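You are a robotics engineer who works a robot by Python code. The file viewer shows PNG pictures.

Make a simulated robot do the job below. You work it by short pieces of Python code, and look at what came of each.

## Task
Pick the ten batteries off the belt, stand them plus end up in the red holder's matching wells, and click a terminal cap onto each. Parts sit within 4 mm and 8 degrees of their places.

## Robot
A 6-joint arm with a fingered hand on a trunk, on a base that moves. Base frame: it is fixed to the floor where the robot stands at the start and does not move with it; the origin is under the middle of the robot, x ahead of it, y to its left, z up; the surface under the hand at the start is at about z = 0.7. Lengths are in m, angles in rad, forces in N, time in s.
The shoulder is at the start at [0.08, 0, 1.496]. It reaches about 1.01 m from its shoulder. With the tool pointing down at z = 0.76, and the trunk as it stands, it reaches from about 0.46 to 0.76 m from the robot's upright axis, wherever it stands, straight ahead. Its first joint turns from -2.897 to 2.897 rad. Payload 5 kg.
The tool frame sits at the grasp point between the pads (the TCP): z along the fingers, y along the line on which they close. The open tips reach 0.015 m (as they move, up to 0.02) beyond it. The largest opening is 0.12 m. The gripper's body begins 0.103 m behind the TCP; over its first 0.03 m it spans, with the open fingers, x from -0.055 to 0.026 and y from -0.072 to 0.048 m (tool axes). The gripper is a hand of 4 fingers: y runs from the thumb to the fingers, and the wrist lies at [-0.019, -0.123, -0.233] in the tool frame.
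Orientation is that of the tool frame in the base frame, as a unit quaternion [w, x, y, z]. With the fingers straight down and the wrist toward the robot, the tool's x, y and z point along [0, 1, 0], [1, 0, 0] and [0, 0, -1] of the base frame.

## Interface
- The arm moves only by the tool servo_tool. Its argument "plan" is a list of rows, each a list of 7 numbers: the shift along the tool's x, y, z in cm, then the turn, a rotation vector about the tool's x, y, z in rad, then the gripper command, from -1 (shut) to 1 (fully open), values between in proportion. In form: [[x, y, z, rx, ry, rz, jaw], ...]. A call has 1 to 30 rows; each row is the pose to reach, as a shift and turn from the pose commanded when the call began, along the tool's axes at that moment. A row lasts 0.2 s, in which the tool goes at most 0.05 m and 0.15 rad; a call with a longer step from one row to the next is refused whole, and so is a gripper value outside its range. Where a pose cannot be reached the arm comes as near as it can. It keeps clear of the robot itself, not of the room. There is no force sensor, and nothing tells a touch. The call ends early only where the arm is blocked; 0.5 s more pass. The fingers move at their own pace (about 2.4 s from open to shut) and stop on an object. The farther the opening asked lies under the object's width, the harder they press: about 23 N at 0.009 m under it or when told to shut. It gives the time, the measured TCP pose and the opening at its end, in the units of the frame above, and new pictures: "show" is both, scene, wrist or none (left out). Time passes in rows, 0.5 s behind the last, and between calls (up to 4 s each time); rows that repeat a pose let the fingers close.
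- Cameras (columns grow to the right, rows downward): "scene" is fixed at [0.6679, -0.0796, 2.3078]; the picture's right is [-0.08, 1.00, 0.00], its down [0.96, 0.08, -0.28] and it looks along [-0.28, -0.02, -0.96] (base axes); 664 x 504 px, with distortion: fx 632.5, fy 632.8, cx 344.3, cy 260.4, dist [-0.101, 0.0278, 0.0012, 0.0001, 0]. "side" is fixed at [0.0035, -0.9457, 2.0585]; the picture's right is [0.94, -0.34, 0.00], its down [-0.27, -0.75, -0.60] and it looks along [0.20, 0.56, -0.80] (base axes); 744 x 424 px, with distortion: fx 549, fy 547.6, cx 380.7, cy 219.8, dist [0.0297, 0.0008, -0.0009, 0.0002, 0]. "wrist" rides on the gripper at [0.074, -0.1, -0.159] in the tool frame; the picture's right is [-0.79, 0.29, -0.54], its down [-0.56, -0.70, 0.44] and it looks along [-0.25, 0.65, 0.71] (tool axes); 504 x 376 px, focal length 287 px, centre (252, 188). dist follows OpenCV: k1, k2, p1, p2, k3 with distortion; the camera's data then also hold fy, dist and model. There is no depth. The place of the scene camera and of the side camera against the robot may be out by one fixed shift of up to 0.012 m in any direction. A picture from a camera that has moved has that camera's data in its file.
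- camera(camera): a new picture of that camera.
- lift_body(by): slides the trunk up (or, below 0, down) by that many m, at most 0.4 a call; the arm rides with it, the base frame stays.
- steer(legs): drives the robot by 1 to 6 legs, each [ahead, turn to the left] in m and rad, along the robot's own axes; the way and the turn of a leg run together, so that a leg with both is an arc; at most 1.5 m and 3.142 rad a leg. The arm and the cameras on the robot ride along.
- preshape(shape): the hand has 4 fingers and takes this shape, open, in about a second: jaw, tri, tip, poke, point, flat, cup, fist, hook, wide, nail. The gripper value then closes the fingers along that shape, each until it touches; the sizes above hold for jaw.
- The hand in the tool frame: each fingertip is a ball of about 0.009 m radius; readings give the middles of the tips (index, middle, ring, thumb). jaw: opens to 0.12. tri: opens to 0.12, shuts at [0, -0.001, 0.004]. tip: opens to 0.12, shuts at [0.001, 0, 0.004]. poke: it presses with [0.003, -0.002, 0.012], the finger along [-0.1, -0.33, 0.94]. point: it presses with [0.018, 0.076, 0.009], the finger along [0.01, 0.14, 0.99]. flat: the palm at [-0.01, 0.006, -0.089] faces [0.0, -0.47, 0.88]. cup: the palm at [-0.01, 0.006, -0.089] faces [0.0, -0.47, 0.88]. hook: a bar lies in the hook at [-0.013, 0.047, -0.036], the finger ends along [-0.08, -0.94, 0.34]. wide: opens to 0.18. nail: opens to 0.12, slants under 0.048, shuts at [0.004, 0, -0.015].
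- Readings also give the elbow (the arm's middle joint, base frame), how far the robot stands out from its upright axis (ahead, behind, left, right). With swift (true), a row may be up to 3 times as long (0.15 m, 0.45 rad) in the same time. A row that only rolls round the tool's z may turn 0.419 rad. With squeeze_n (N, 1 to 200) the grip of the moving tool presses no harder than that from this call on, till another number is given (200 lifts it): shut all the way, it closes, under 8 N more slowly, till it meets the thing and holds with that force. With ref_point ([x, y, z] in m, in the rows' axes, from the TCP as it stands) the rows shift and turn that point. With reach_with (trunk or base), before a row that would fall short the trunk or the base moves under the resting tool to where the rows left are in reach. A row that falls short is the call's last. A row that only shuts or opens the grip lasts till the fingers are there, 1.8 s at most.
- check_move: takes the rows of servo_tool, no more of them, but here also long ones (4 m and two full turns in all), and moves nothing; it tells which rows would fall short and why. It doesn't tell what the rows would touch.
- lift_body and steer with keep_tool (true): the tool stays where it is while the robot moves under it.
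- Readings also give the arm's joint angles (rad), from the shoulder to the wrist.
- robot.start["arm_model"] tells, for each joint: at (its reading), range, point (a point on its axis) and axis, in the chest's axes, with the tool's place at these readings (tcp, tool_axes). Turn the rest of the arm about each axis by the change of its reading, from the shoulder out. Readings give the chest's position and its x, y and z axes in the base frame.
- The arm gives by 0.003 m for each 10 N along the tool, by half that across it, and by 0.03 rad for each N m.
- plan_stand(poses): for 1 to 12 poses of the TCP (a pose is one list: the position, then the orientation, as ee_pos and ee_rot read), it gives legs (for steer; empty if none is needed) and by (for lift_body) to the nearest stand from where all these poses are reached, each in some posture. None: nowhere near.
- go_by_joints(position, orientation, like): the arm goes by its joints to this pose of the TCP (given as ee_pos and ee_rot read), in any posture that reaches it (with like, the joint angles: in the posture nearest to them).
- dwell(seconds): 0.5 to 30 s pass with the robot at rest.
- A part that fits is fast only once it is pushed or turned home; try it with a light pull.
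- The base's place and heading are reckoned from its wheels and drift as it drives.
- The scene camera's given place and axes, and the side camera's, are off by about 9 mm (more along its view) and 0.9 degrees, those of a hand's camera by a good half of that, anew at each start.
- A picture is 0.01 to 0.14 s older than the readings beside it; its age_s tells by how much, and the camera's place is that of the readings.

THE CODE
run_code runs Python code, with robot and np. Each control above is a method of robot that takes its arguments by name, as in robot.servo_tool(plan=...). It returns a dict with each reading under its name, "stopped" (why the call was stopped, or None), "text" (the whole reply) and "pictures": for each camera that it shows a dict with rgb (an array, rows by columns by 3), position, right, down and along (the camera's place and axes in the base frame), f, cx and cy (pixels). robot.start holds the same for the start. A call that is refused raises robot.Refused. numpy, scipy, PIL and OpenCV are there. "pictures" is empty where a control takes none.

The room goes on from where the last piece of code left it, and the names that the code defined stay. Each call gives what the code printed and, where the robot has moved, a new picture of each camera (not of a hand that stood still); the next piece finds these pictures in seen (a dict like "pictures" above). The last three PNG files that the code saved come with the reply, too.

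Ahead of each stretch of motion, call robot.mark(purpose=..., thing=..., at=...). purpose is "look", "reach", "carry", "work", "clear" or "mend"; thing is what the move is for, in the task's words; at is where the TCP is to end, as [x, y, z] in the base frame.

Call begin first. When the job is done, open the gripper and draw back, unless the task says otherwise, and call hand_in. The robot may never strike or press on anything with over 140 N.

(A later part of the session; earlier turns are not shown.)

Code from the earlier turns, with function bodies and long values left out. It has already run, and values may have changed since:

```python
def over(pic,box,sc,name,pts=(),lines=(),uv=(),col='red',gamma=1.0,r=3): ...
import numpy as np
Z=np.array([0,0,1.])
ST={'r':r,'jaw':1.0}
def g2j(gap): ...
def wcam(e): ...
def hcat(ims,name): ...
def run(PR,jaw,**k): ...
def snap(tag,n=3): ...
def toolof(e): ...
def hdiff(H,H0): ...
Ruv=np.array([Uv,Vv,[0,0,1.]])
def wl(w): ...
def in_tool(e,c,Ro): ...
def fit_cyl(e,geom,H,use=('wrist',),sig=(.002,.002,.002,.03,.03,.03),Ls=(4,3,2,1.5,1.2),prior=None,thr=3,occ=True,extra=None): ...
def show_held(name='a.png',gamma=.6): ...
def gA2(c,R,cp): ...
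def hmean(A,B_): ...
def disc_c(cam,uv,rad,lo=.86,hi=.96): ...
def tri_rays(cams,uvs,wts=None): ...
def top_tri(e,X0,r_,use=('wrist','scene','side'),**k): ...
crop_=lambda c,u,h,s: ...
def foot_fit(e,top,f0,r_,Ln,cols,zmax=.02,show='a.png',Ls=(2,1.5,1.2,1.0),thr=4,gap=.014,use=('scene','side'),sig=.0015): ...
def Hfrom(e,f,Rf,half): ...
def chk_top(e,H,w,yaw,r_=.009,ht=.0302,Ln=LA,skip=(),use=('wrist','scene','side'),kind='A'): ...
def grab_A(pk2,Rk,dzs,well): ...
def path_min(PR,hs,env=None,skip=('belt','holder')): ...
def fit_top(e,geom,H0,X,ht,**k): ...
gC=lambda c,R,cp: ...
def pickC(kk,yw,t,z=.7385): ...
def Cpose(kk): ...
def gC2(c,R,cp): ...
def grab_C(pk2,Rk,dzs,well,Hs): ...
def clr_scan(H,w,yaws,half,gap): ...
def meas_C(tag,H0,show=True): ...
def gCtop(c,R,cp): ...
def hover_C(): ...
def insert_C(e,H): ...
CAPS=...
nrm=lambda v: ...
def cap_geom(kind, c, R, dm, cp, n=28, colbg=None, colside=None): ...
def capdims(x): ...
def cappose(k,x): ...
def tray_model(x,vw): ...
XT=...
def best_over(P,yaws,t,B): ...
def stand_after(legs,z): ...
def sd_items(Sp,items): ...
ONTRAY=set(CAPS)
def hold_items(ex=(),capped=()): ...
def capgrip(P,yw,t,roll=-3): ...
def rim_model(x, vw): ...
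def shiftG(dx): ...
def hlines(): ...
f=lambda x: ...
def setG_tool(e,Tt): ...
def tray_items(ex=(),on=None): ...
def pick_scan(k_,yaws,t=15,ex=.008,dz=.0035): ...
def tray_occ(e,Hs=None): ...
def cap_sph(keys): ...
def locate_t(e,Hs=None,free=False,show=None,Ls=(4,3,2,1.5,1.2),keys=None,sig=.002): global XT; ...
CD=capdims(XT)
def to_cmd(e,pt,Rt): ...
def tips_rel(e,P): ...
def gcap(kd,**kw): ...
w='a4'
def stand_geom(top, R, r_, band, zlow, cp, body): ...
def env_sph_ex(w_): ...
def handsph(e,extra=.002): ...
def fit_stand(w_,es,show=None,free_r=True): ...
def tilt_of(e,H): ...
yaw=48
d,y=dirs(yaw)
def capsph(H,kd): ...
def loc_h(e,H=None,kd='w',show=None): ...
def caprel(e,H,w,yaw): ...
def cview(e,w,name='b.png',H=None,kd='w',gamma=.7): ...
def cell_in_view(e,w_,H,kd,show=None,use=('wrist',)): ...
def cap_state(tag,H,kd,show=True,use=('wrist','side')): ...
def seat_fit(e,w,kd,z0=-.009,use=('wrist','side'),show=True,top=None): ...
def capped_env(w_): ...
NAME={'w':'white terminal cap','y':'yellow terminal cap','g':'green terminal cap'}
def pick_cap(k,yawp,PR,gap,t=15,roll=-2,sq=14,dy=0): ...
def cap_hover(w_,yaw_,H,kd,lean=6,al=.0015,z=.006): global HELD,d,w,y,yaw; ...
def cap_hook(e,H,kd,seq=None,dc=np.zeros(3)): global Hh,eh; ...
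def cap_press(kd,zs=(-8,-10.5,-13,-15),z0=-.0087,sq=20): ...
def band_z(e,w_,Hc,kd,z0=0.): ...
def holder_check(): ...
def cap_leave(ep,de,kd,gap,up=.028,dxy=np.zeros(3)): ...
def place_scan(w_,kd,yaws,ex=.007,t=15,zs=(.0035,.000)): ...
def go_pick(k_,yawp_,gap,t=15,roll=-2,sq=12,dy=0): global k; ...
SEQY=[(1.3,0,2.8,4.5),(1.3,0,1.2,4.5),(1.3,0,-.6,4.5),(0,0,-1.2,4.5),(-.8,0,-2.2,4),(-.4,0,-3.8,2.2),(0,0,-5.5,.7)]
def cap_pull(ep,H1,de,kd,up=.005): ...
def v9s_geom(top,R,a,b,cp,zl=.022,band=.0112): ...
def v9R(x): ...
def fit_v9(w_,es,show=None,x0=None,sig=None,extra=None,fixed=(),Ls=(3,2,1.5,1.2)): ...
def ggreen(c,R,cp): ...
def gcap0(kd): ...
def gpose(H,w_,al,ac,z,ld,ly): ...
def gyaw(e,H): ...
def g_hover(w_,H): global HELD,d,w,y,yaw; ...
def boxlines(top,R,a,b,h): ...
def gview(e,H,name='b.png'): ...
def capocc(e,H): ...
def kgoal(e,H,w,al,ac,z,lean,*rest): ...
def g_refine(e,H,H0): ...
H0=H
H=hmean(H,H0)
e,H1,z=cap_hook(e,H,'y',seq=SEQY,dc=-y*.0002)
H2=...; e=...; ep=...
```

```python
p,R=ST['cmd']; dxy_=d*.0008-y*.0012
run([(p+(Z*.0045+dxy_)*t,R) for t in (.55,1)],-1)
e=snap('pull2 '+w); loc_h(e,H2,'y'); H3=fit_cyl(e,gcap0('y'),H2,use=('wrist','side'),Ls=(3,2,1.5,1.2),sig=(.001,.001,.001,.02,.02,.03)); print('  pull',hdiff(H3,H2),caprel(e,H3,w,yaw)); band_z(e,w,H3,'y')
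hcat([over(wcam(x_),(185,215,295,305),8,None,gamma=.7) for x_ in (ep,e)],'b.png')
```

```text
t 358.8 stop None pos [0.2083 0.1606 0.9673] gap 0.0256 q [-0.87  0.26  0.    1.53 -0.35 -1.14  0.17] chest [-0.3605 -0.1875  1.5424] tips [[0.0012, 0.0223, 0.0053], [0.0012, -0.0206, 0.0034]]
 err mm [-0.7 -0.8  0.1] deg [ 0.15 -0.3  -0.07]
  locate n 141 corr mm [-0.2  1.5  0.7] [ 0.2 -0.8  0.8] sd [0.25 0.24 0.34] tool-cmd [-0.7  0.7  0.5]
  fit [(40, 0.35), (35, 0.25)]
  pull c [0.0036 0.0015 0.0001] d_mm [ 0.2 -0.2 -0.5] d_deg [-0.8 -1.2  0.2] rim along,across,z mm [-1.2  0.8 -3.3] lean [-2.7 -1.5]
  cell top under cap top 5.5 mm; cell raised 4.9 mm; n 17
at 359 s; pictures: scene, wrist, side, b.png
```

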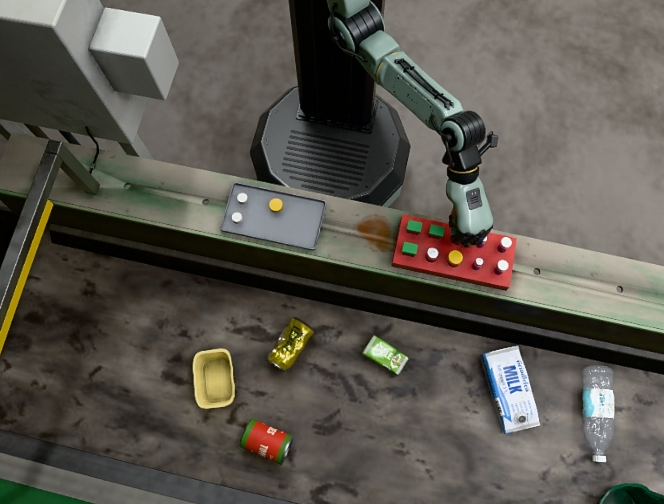

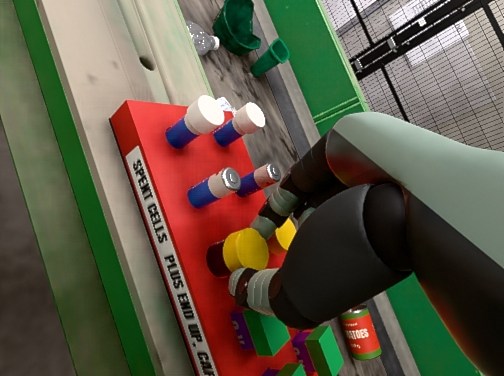

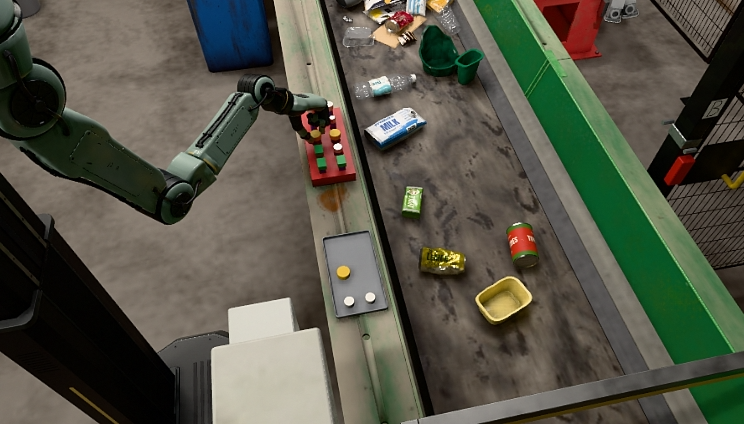

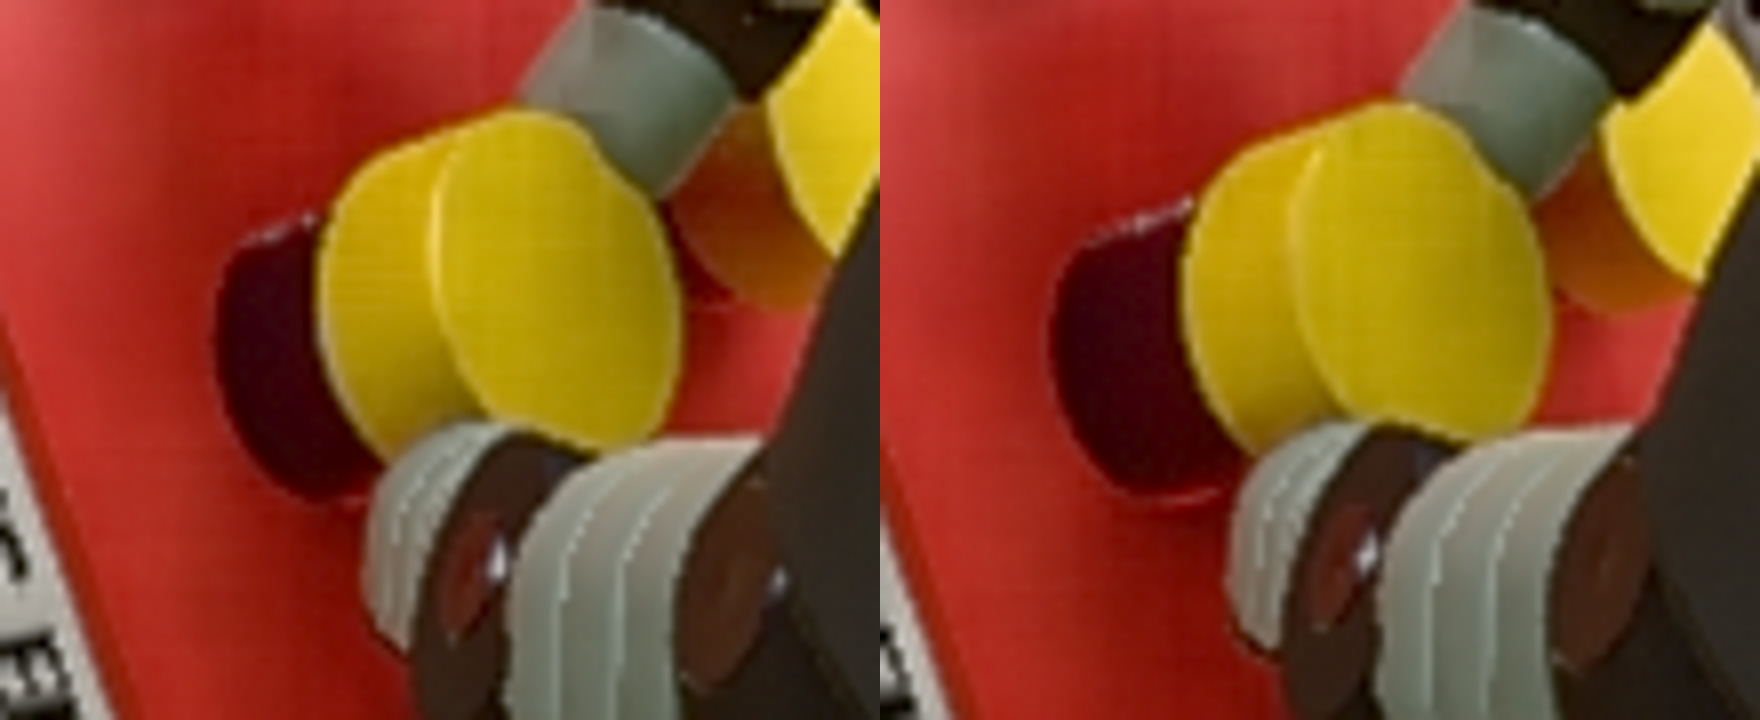

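```python
p,R=ST['cmd']
eK=cap_leave(dict(cmd=(p-Z*.0053,R)),0,'y',.038,up=.035)
import shutil; shutil.copy('b.png','d.png')
```

```text
t 361.2 stop None pos [0.2074 0.159  0.9971] gap 0.0384 q [-0.87  0.26  0.    1.61 -0.34 -1.22  0.14] chest [-0.3606 -0.1875  1.5424] tips [[0.0001, 0.0283, 0.0048], [-0.0006, -0.0285, 0.0038]]
 err mm [-1.6 -2.4  0.2] deg [ 0.3  -0.26 -0.06]
at 361 s; pictures: scene, wrist, side, b.png, d.png
```

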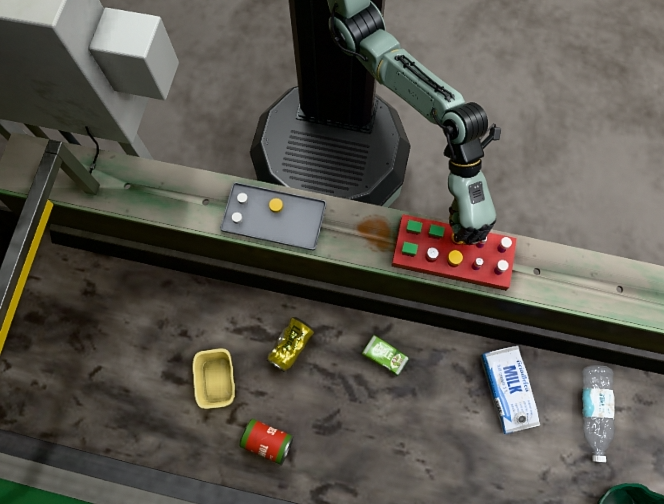

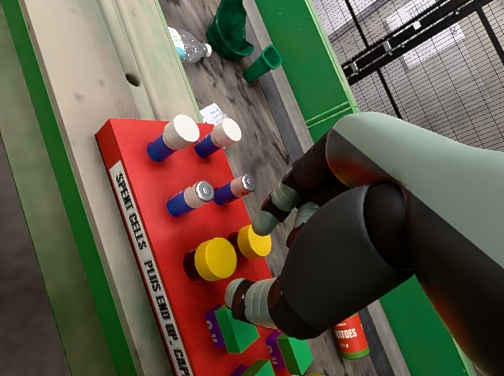

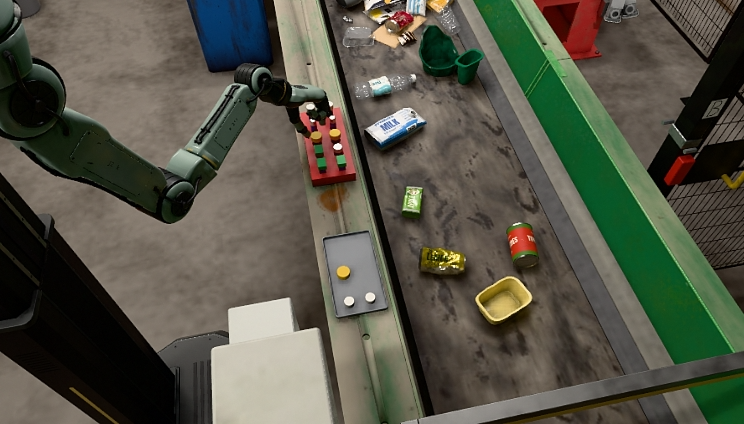

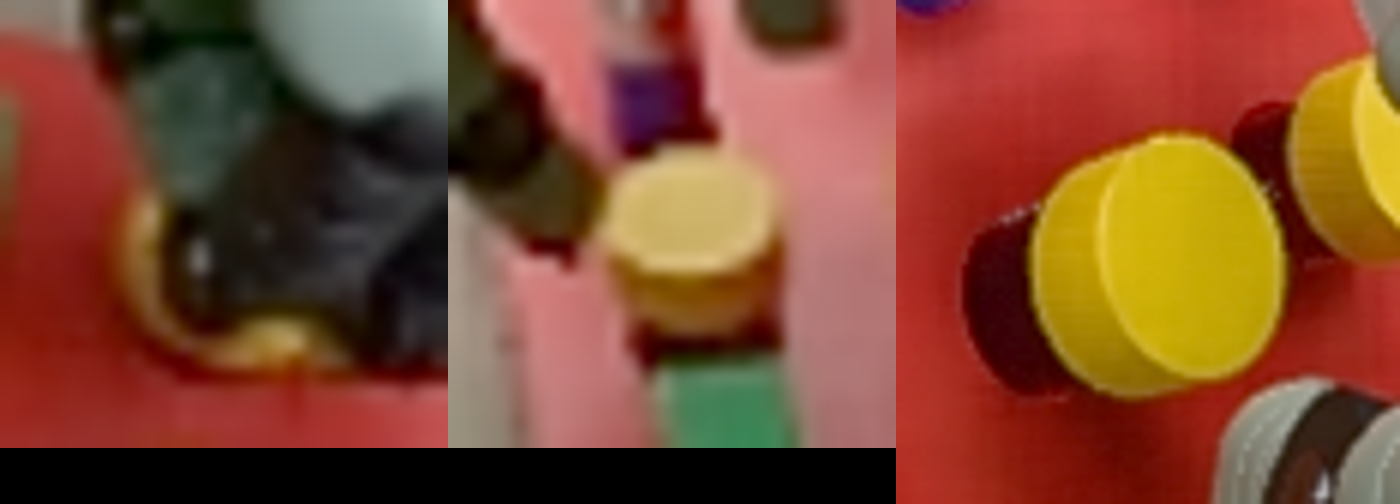

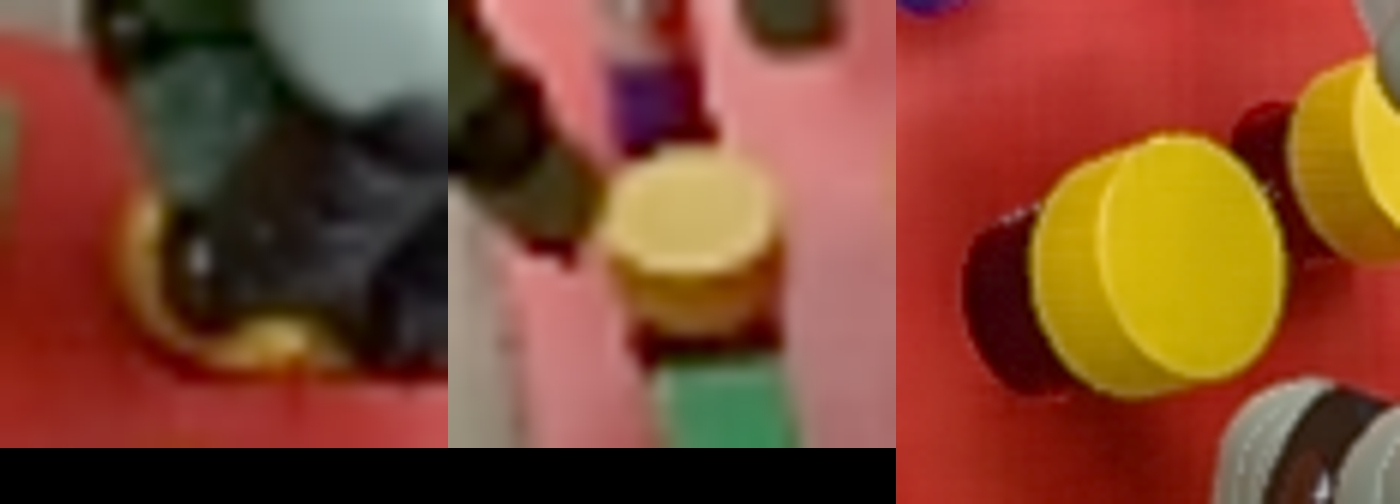

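```python
def pick_cap(k,yawp,PR,gap,t=15,roll=-2,sq=14,dy=0):
    kd=CAPS[k][2]; P,Rc=cappose(k,XT); robot.mark(purpose='reach',thing=NAME[kd],at=list(map(float,P+Z*.003)))
    run(PR,g2j(gap)); e=snap(k+' hover'); locate_t(e,Ls=(5,4,3,2,1.5,1.2),show='c.png')
    H0=in_tool(e,P,Rc); H1=fit_cyl(e,gcap0(kd),H0,use=('wrist',),Ls=(2,1.5,1.2),sig=(.001,.001,.0002,.002,.002,.03)); dP=toolof(e)[1]@(H1['c']-H0['c']); print('  own cap offset',np.round(1000*Ruv@dP,1))
    assert np.linalg.norm(dP)<.0015 and np.linalg.norm(toolof(e)[0]-e['cmd'][0])<.005
    pt,Rt=capgrip(P-Z*.0017,yawp,t,roll=roll); pk,Rk=to_cmd(e,pt+Rt[:,1]*dy+Rt[:,0]*PDX,Rt); h=ST['cmd'][0][2]-pk[2]
    r=run([(pk+Z*dz,Rk) for dz in (h*.72,h*.38,h*.13,.0006,0)]+[(pk,Rk)],[g2j(gap)]*5+[-1],squeeze_n=sq)
    ONTRAY.discard(k); e0=snap(k+' shut'); e0['contact']=True
    locate_t(e0,Hs=[np.r_[0,0,.009,CD[kd][1]+.003]],Ls=(4,3,2,1.5,1.2))
    H0=in_tool(e0,P,Rc); H1=fit_cyl(e0,gcap0(kd),H0,use=('wrist','side'),Ls=(2.5,2,1.5,1.2),sig=(.001,.001,.0004,.015,.015,.05)); print(hdiff(H1,H0)); show_held('a.png')
    globals()['yawp']=yawp; print(tips_rel(e0,toolof(e0)[0]+toolof(e0)[1]@H1['c']))
    return e0,H1
PDX=.001
e0,H=go_pick('y0',40,.037)
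```

```text
q goal [ 0.18 -0.14  0.    1.92  0.39 -1.17 -1.01] cost 0.15 rows 15 arm (0.123, 'cbox', 6, 14) hand (0.008, 'tray', 0, 14) col 0.043 jm 0.56 q4min 1.62 |q6|min 1.17
  mid-path rows 80 arm (0.123, 'cbox', 6, 79) hand (0.026, 'in_c2', 0, 0) col 0.047 jm 0.56 q4min 1.61 |q6|min 1.24
15 (0.025484505280309582, 'tray', 0, 12)
t 364.6 stop None pos [ 0.1561 -0.2608  0.9388] gap 0.0375 q [ 0.18 -0.14  0.    1.92  0.39 -1.17 -1.01] chest [-0.3604 -0.1878  1.5424] tips [[0.0001, 0.0283, 0.0048], [-0.0002, -0.0282, 0.0036]]
 err mm [-0.5 -0.3 -1.4] deg [-0.15  0.05  0.13]
  fit [(56, 0.19)]
  locate_t corr mm [ 0.   2.5 -0.4] [ 1.5 -0.4 -1.1] sd [0.25 0.13 0.27] tool-cmd [-0.6  2.  -1.1]
  fit [(45, 0.2)]
  own cap offset [ 0.2  0.1 -0.1]
t 367.0 stop None pos [ 0.1527 -0.2619  0.923 ] gap 0.0280 q [ 0.18 -0.15  0.    1.88  0.4  -1.12 -1.04] chest [-0.3606 -0.1877  1.5424] tips [[0.0006, 0.0208, 0.0039], [-0.0003, -0.0227, 0.0027]]
 err mm [-1.9 -1.5  2.3] deg [-0.38  0.17 -0.01]
  fit [(18, 0.27)]
  locate_t corr mm [-0.9  4.  -0.6] [ 0.3  0.1 -0.1] sd [0.8  0.59 0.73] tool-cmd [-2.6  1.7  1.2]
  fit [(39, 0.24), (35, 0.18)]
c [-0.0014  0.0002  0.0057] d_mm [-0.1 -0.5  0.7] d_deg [-0.1 -0.9 -0. ]
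[[ -2.6  20.5   1.9]
 [ -1.6 -23.    1.9]]
at 367 s; pictures: scene, wrist, side, c.png, a.png
```

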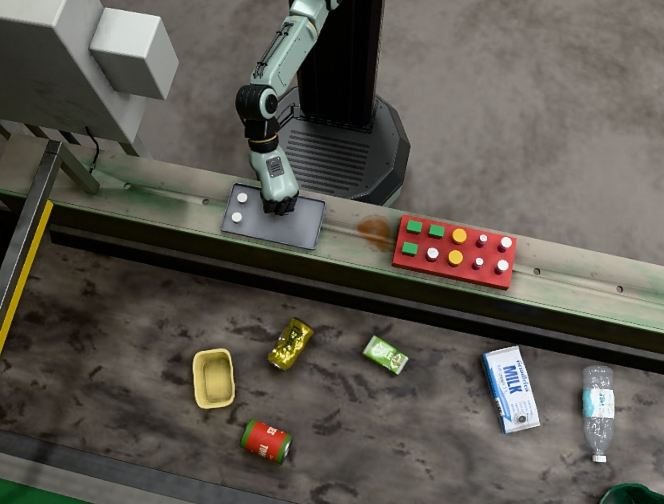

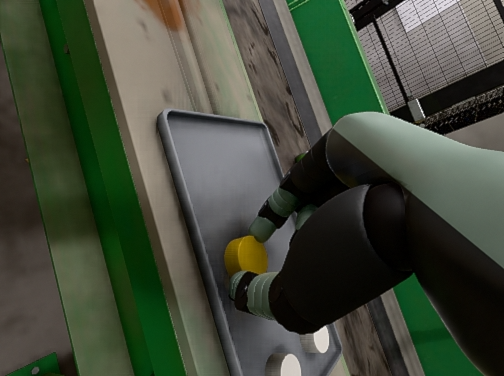

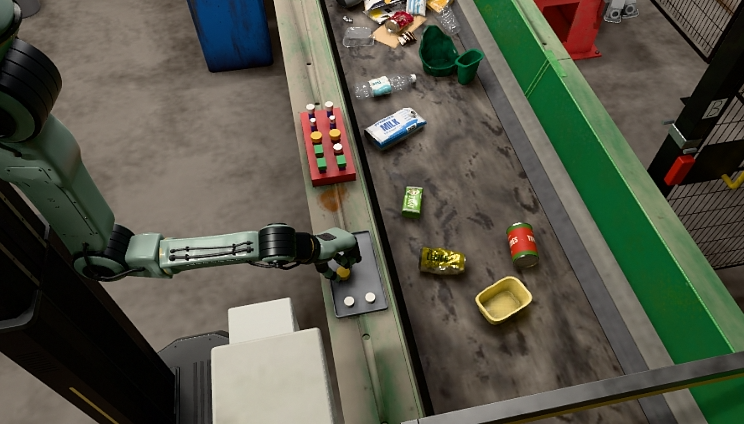

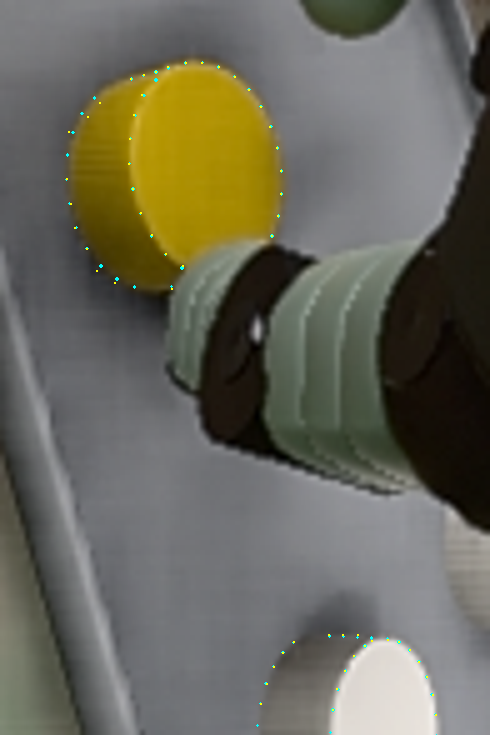

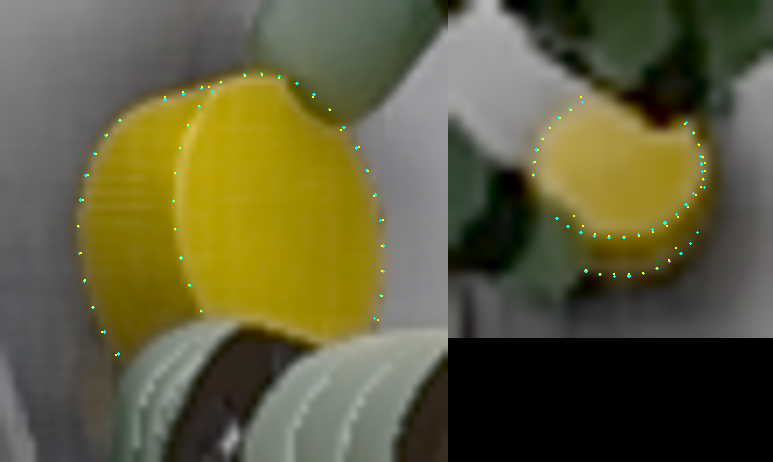

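```python
PDX=0
p,R=ST['cmd']; pk=p-Z*.0032-R[:,0]*.0008; P,Rc=cappose('y0',XT); Pn=toolof(e0)[0]+toolof(e0)[1]@H['c']; Pn[2]=P[2]
robot.mark(purpose='mend',thing=NAME['y'],at=list(map(float,pk)))
run([(p,R),(pk,R),(pk,R)],[g2j(.034),g2j(.034),-1],squeeze_n=12)
e0=snap('y0 shut2'); e0['contact']=True
locate_t(e0,Hs=[np.r_[0,0,.009,CD['y'][1]+.003]],Ls=(4,3,2,1.5,1.2))
H0=in_tool(e0,Pn,Rc); H=fit_cyl(e0,gcap0('y'),H0,use=('wrist','side'),Ls=(2.5,2,1.5,1.2),sig=(.001,.001,.0004,.015,.015,.05)); print(hdiff(H,H0)); show_held('a.png')
print(tips_rel(e0,toolof(e0)[0]+toolof(e0)[1]@H['c']))
```

```text
t 368.5 stop None pos [ 0.1537 -0.262   0.9198] gap 0.0293 q [ 0.18 -0.15  0.    1.87  0.4  -1.12 -1.04] chest [-0.3608 -0.1877  1.5424] tips [[0.0012, 0.0224, 0.0045], [0.0002, -0.0242, 0.0032]]
 err mm [-1.3 -0.9  2.1] deg [-0.38  0.17 -0.01]
  fit [(19, 0.16)]
  locate_t corr mm [-1.   2.4 -0.1] [ 0.2  0.1 -0.1] sd [0.83 0.61 0.75] tool-cmd [-2.9  1.3  2.6]
Traceback (most recent call last):
  File "code198", line 7, in <module>
    H0=in_tool(e0,Pn,Rc); H=fit_cyl(e0,gcap0('y'),H0,use=('wrist','side'),Ls=(2.5,2,1.5,1.2),sig=(.001,.001,.0004,.015,.015,.05)); print(hdiff(H,H0)); show_held('a.png')
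                            ~~~~~~~^^^^^^^^^^^^^^^^^^^^^^^^^^^^^^^^^^^^^^^^^^^^^^^^^^^^^^^^^^^^^^^^^^^^^^^^^^^^^^^^^^^^^^^^^^^^^^
  File "code76", line 17, in fit_cyl
    vs=[dict(cam=wcam(e) if c=='wrist' else fixcam(c,e[c]),T=T,Lk=1 if c=='wrist' else .6,occ=Sp if occ else None) for c in use]
                                            ~~~~~~^^^^^^^^
  File "code21", line 10, in fixcam
    x=CAL[name] if x is None else x; b=P[name]
                                       ~^^^^^^
IndexError: only integers, slices (`:`), ellipsis (`...`), numpy.newaxis (`None`) and integer or boolean arrays are valid indices
at 368 s; pictures: scene, wrist, side
```

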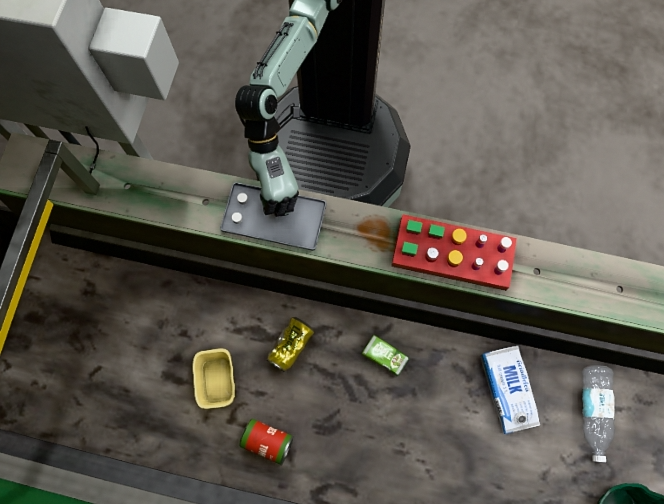

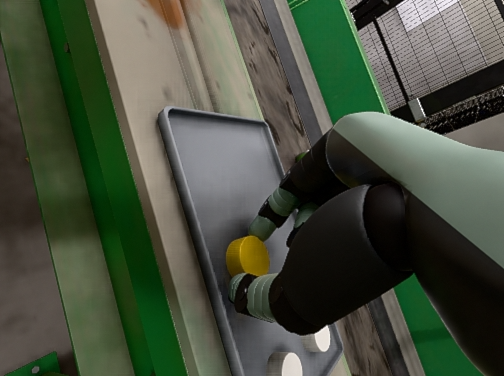

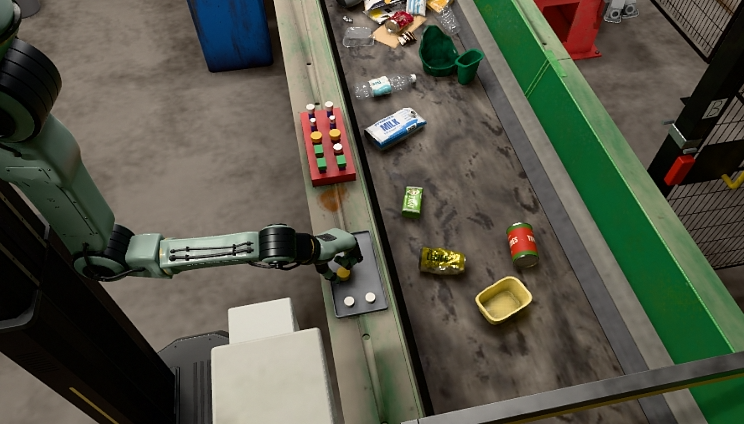

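```python
P=robot.start['pictures']; print({k_:[kk for kk in P[k_]] for k_ in P})
H=fit_cyl(e0,gcap0('y'),H0,use=('wrist','side'),Ls=(2.5,2,1.5,1.2),sig=(.001,.001,.0004,.015,.015,.05)); print(hdiff(H,H0)); show_held('a.png')
print(tips_rel(e0,toolof(e0)[0]+toolof(e0)[1]@H['c']))
print({c:(P[c]['position'],seen[c]['position']) for c in ('side','scene')})
```

```text
{'scene': ['position', 'right', 'down', 'along', 'f', 'cx', 'cy', 'fy', 'dist', 'model', 'age_s', 'rgb'], 'wrist': ['position', 'right', 'down', 'along', 'f', 'cx', 'cy', 'age_s', 'rgb'], 'side': ['position', 'right', 'down', 'along', 'f', 'cx', 'cy', 'fy', 'dist', 'model', 'age_s', 'rgb']}
  fit [(38, 0.21), (37, 0.26)]
c [-0.002   0.0001  0.0043] d_mm [-0.9 -0.7  1.1] d_deg [ 0.4 -1.2 -1.5]
[[ -3.2  22.3  -0.3]
 [ -2.1 -24.3  -0.2]]
{'side': (array([ 0.0035, -0.9457,  2.0585]), array([ 0.0035, -0.9457,  2.0585])), 'scene': (array([ 0.6679, -0.0796,  2.3078]), array([ 0.6679, -0.0796,  2.3078]))}
at 368 s; pictures: a.png
```

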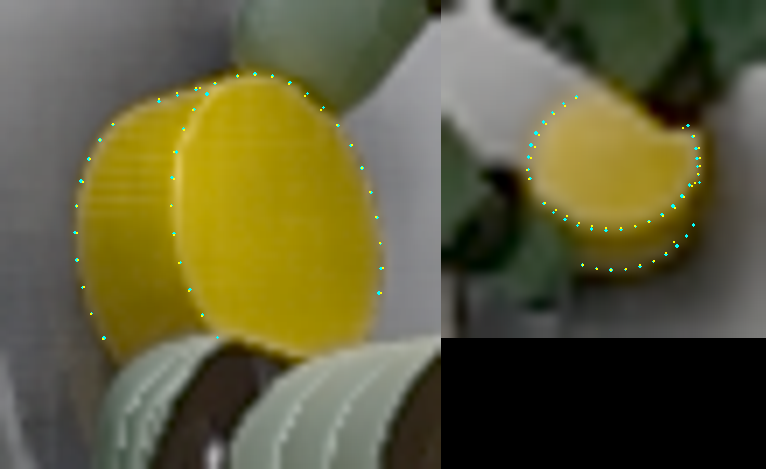

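```python
H0=H; e,H=cap_hover('c1',40,H0,'y',lean=4.5)
```

```text
q goal [-0.67  0.27  0.    1.55 -0.13 -1.13 -0.06] cost 0.13 rows 16 arm (0.122, 'cbox', 6, 0) hand (-0.024, 'tray', 54, 0) col 0.042 jm 0.58 q4min 1.55 |q6|min 1.12
  mid-path rows 80 arm (0.122, 'cbox', 6, 0) hand (0.0, 'tray', 54, 0) col 0.043 jm 0.58 q4min 1.61 |q6|min 1.19
16 (0.017624445324946187, 'tray', 54, 0)
t 372.2 stop None pos [0.2535 0.104  0.9787] gap 0.0265 q [-0.68  0.26  0.    1.56 -0.14 -1.13 -0.06] chest [-0.3604 -0.1875  1.5424] tips [[0.0012, 0.0224, 0.0045], [0.0002, -0.0242, 0.0032]]
 err mm [-3.2 -2.3 -0.2] deg [-0.19 -0.36 -0.03]
  locate n 155 corr mm [0.4 2.3 0.3] [1.7 0.1 1.2] sd [0.08 0.25 0.2 ] tool-cmd [-1.4 -0.7  0.6]
  fit [(36, 0.3), (43, 0.16)]
c [-0.0023  0.0001  0.0046] d_mm [-0.3  0.   0.3] d_deg [ 1.7  0.4 -0.7]
rim along,across,z mm [ 2.6 -0.5  5.2] lean [4.7 1.6] | rim along,across,z mm [ 2.3 -0.   5.4] lean [ 4.4 -0.3]
  fit [(26, 0.17), (23, 0.21)]
  cell top shift (along,across,z) [ 0.1 -0.4 -0.1] lean [-0.9 -0.7] sd [0.19 0.11 0.22]
at 372 s; pictures: scene, wrist, side, a.png, b.png
```

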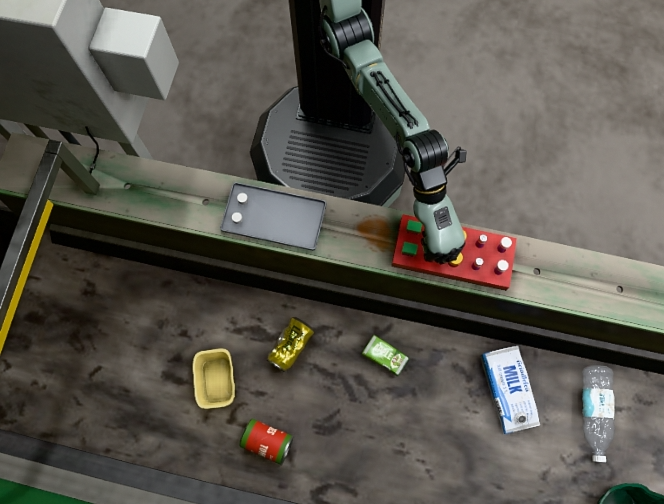

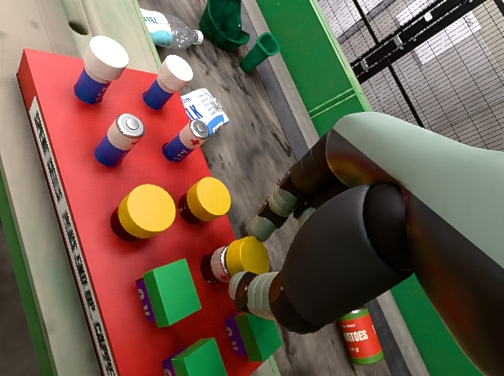

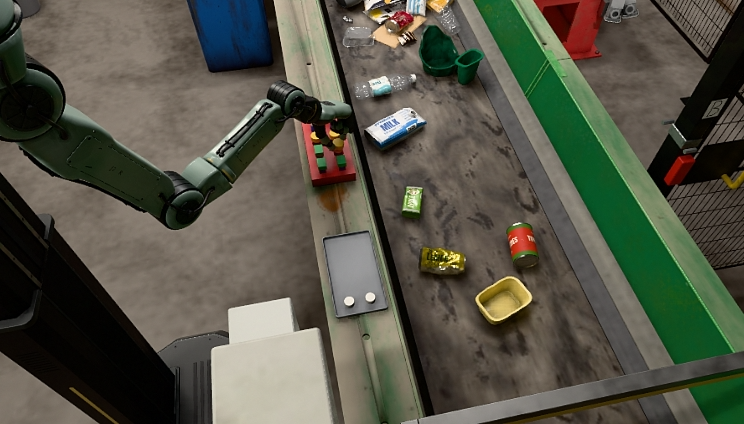

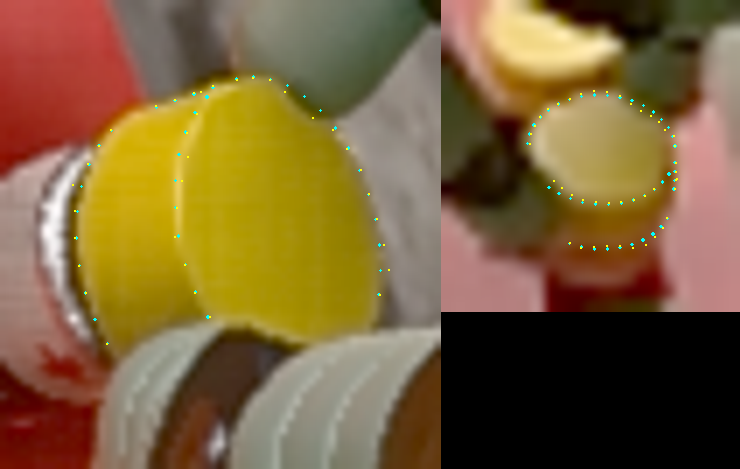

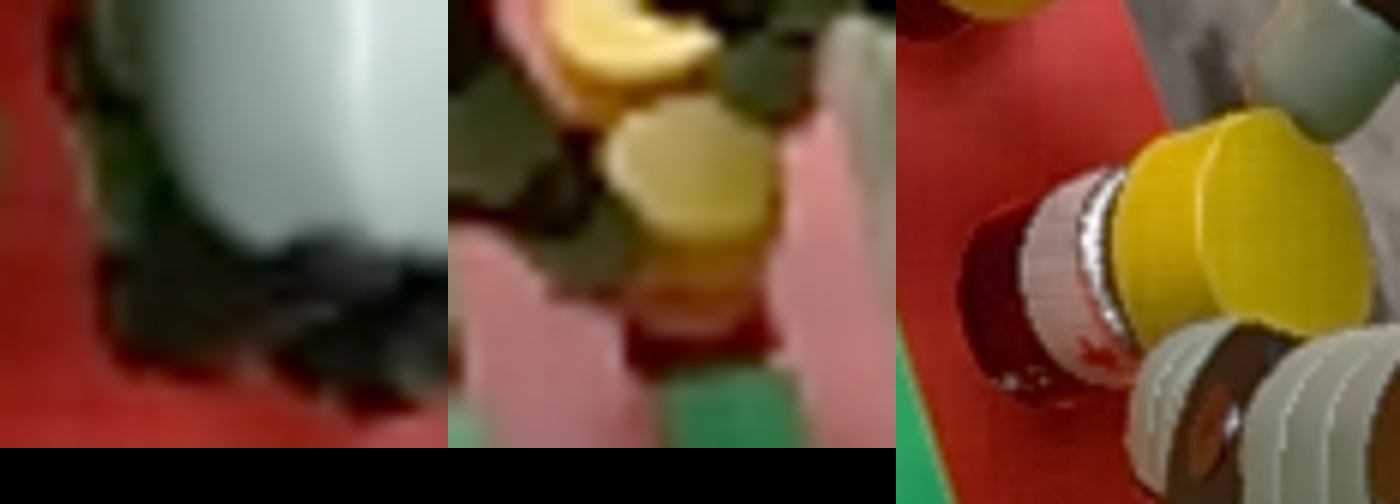

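```python
H=hmean(H,H0)
e,H1,z=cap_hook(e,H,'y',seq=SEQY,dc=-y*.0002); print(z)
if z<-.0038:
    ep,H1,de=cap_press('y',zs=(-8,-10.3,-12.3,-13.8),sq=14); band_z(ep,w,H1,'y')
    de=max(de,(toolof(ep)[0]-ep['cmd'][0])[2]-.0005); print(de)
    e,H2=cap_pull(ep,H1,de,'y',up=.0062); band_z(e,w,H2,'y')
```

```text
t 373.9 stop None pos [0.2542 0.1073 0.9684] gap 0.0264 q [-0.71  0.26  0.    1.53 -0.22 -1.08 -0.02] chest [-0.3607 -0.1874  1.5424] tips [[0.0012, 0.0224, 0.0045], [0.0002, -0.0242, 0.0032]]
 err mm [-0.4 -2.   0.4] deg [ 0.09 -0.13 -0.08]
  locate n 155 corr mm [-0.6  1.   1.1] [ 1.3 -0.9  2.2] sd [0.09 0.26 0.2 ] tool-cmd [-1.   0.2  1.3]
  fit [(29, 0.39), (43, 0.29)]
c [-0.0026  0.0006  0.0054] d_mm [-0.5  0.6  0.9] d_deg [ 1.1 -0.3 -0.2]
rim along,across,z mm [ 0.3  1.2 -5.6] lean [0.6 1.1] | rim along,across,z mm [-0.4  0.9 -4.8] lean [ 0.9 -0. ]
-0.005586592643291977
t 375.2 stop None pos [0.2528 0.1084 0.9627] gap 0.0271 q [-0.72  0.25  0.    1.51 -0.24 -1.06 -0.01] chest [-0.3626 -0.1876  1.5425] tips [[0.0009, 0.0207, 0.0054], [-0.0009, -0.0227, 0.003]]
 err mm [-1.7 -1.1  3.1] deg [ 0.03 -0.44  0.02]
  locate n 157 corr mm [0.3 1.6 0.4] [ 1.4 -1.8  0.8] sd [0.12 0.28 0.23] tool-cmd [-1.6 -0.   4.1]
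  fit [(24, 0.18), (30, 0.25)]
  seat: rim along,across,z mm [ 0.5  0.3 -9. ] lean [-0.8  0.5] in hand [-0.0033  0.0002  0.0034]
  deflection mm 3.5
  cell top under cap top 5.2 mm; cell raised -0.4 mm; n 15
0.0035926183075302713
t 376.3 stop None pos [0.2537 0.1076 0.9694] gap 0.0267 q [-0.72  0.25  0.    1.53 -0.24 -1.08 -0.02] chest [-0.3615 -0.1875  1.542 ] tips [[0.0014, 0.0217, 0.0048], [-0.0001, -0.0246, 0.0032]]
 err mm [-0.8 -1.9 -0. ] deg [-0.12 -0.23 -0.01]
  locate n 156 corr mm [-0.2  1.8  0.5] [ 2.  -0.7  1. ] sd [0.1  0.27 0.2 ] tool-cmd [-1.4 -0.6  0.1]
  fit [(29, 0.26), (41, 0.2)]
  pull c [-0.0023  0.0001  0.005 ] d_mm [ 0.9 -0.1  1.7] d_deg [ 0.8 -0.6 -0.5] rim along,across,z mm [ 0.6 -0.2 -5. ] lean [-1.3  1.7]
  cell top under cap top 5.0 mm; cell raised 3.8 mm; n 14
at 376 s; pictures: scene, wrist, side, a.png, b.png
```

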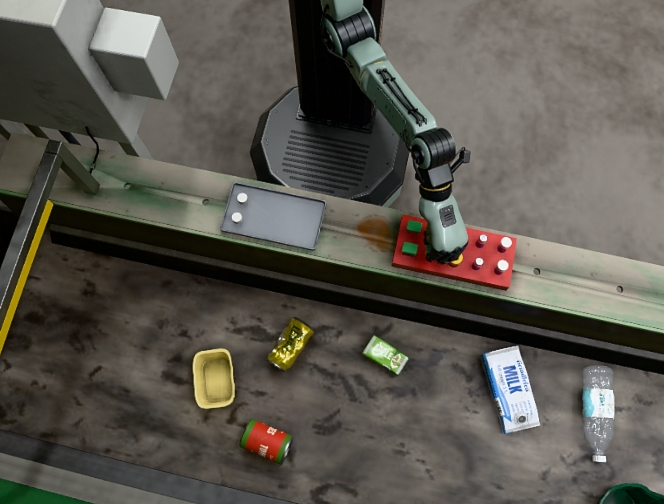

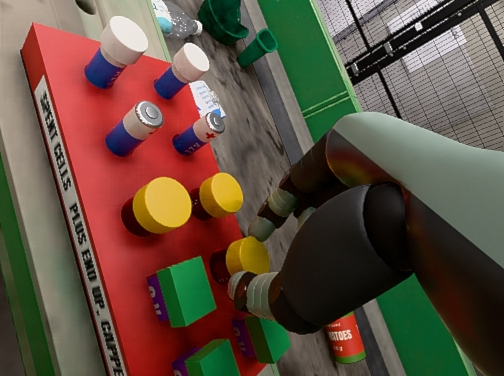

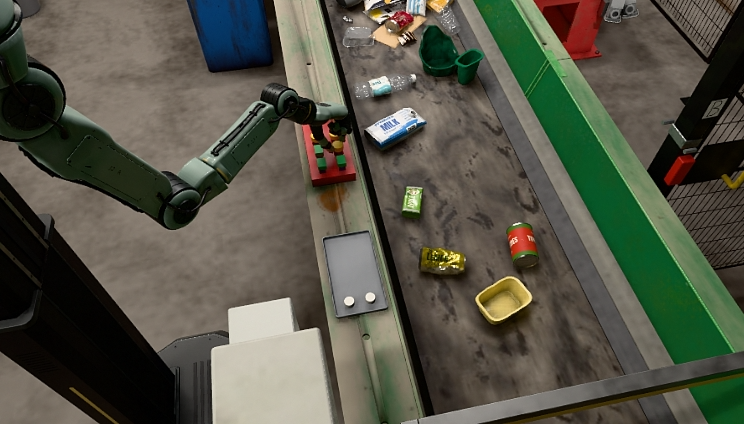

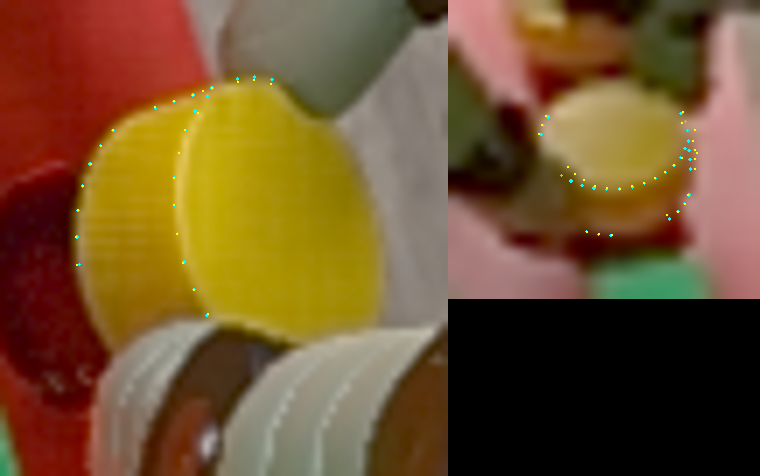

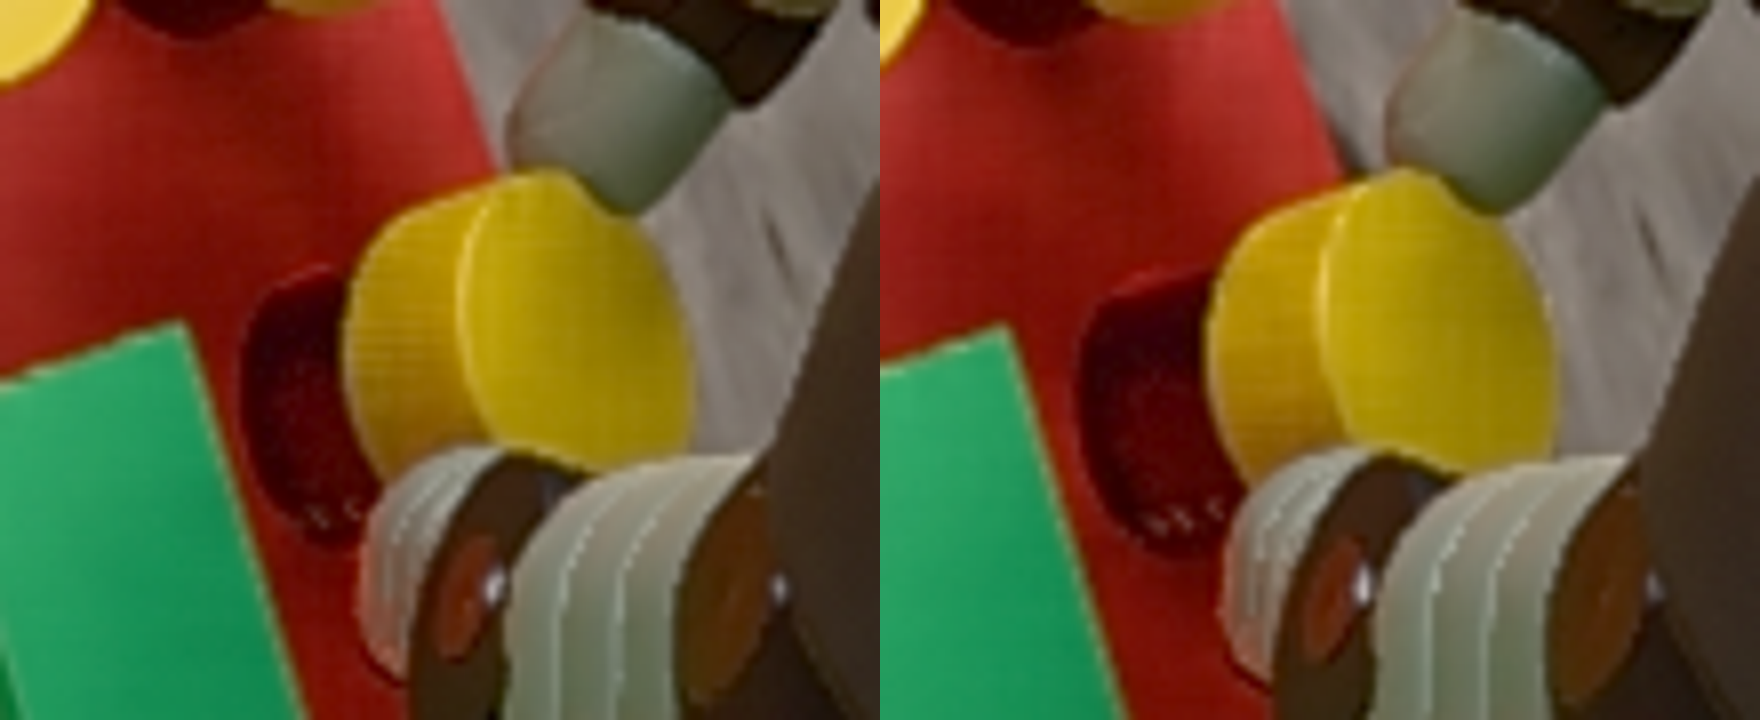

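```python
eK=cap_leave(ep,de+.0015,'y',.038,up=.035)
for k_ in ('w0','w2'): pick_scan(k_,range(-40,61,10),dz=.0017,ex=.009)
for w_ in ('a2','a1'): place_scan(w_,'w',range(-30,71,5),ex=.009)
print(CD)
```

```text
t 378.8 stop None pos [0.2533 0.11   1.0008] gap 0.0370 q [-0.72  0.27  0.    1.6  -0.23 -1.17 -0.04] chest [-0.3618 -0.1877  1.542 ] tips [[0.0, 0.0287, 0.0053], [0.0009, -0.0293, 0.0021]]
 err mm [-1.2  0.5  1.1] deg [-0.12 -0.23 -0.01]
w0 -40:1.8/5.0rimv -30:1.6/3.2rimu -20:1.4/1.6rimu -10:1.2/0.0w2 0:1.1/0.1w2 10:1.1/1.0rimu 20:1.2/2.2rimu 30:1.4/4.1rimu 40:1.0/4.3rimv 50:0.5/1.5rimv 60:0.1/-0.6rimv
w2 -40:2.2/4.9rimv -30:2.0/2.8rimu -20:1.9/1.1rimu -10:1.8/0.2rimu 0:1.8/-0.1rimu 10:1.8/0.4rimu 20:1.8/1.5rimu 30:1.6/3.3rimu 40:1.1/4.2rimv 50:0.7/1.5rimv 60:0.5/-0.7rimv
a2 -30:-9.0/19.6a1/16.4a1 -25:-9.0/18.0a1/14.2a1 -20:-9.0/16.5a1/12.3a1 -15:0.3/14.8a1/10.6a1 -10:1.1/13.4a1/9.2a1 -5:1.5/12.3a1/8.3a1 0:1.8/11.5a1/7.7a1 5:2.1/11.0a1/7.6a1 10:2.4/10.9a1/7.9a1 15:2.6/11.2a1/8.4a1 20:2.8/11.8a1/9.2a1 25:2.8/12.8a1/10.5a1 30:2.8/14.1a1/12.2a1 35:2.8/15.6a1/14.2a1 40:2.8/14.9a4/15.4a4 45:2.8/12.4a4/12.5a4 50:2.8/10.1a4/9.7a4 55:2.8/8.0a4/7.0a4 60:2.8/6.2a4/4.6a4 65:2.8/4.6a4/2.7a4 70:2.9/3.4a4/1.2a4
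a1 -30:-9.0/10.5a2/8.5a2 -25:0.8/9.1a2/6.6a2 -20:1.3/8.1a2/5.2a2 -15:1.7/7.4a2/4.3a2 -10:2.0/7.2a2/3.9a2 -5:2.3/7.4a2/4.0a2 0:2.5/8.1a2/4.7a2 5:2.7/9.2a2/5.8a2 10:2.6/10.6a2/7.5a2 15:2.6/12.4a2/9.3a2 20:2.6/14.4a2/11.3a2 25:2.6/16.6a2/13.6a2 30:2.6/18.7a3/16.0a2 35:2.5/16.2a3/17.1a3 40:2.5/13.7a3/14.1a3 45:2.5/11.3a3/11.2a3 50:2.5/9.0a3/8.4a3 55:2.5/7.0a3/5.9a3 60:2.5/5.2a3/3.6a3 65:2.6/3.8a3/1.9a3 70:2.6/2.7a3/0.6a3
{'w': (0.011620763635534248, 0.011620763635534248, 0.013833742378680196), 'y': (0.01557187042994539, 0.01557187042994539, 0.013833742378680196), 'g': (0.01143012862163527, 0.015952582655184348, 0.013833742378680196)}
at 379 s; pictures: scene, wrist, side, b.png
```

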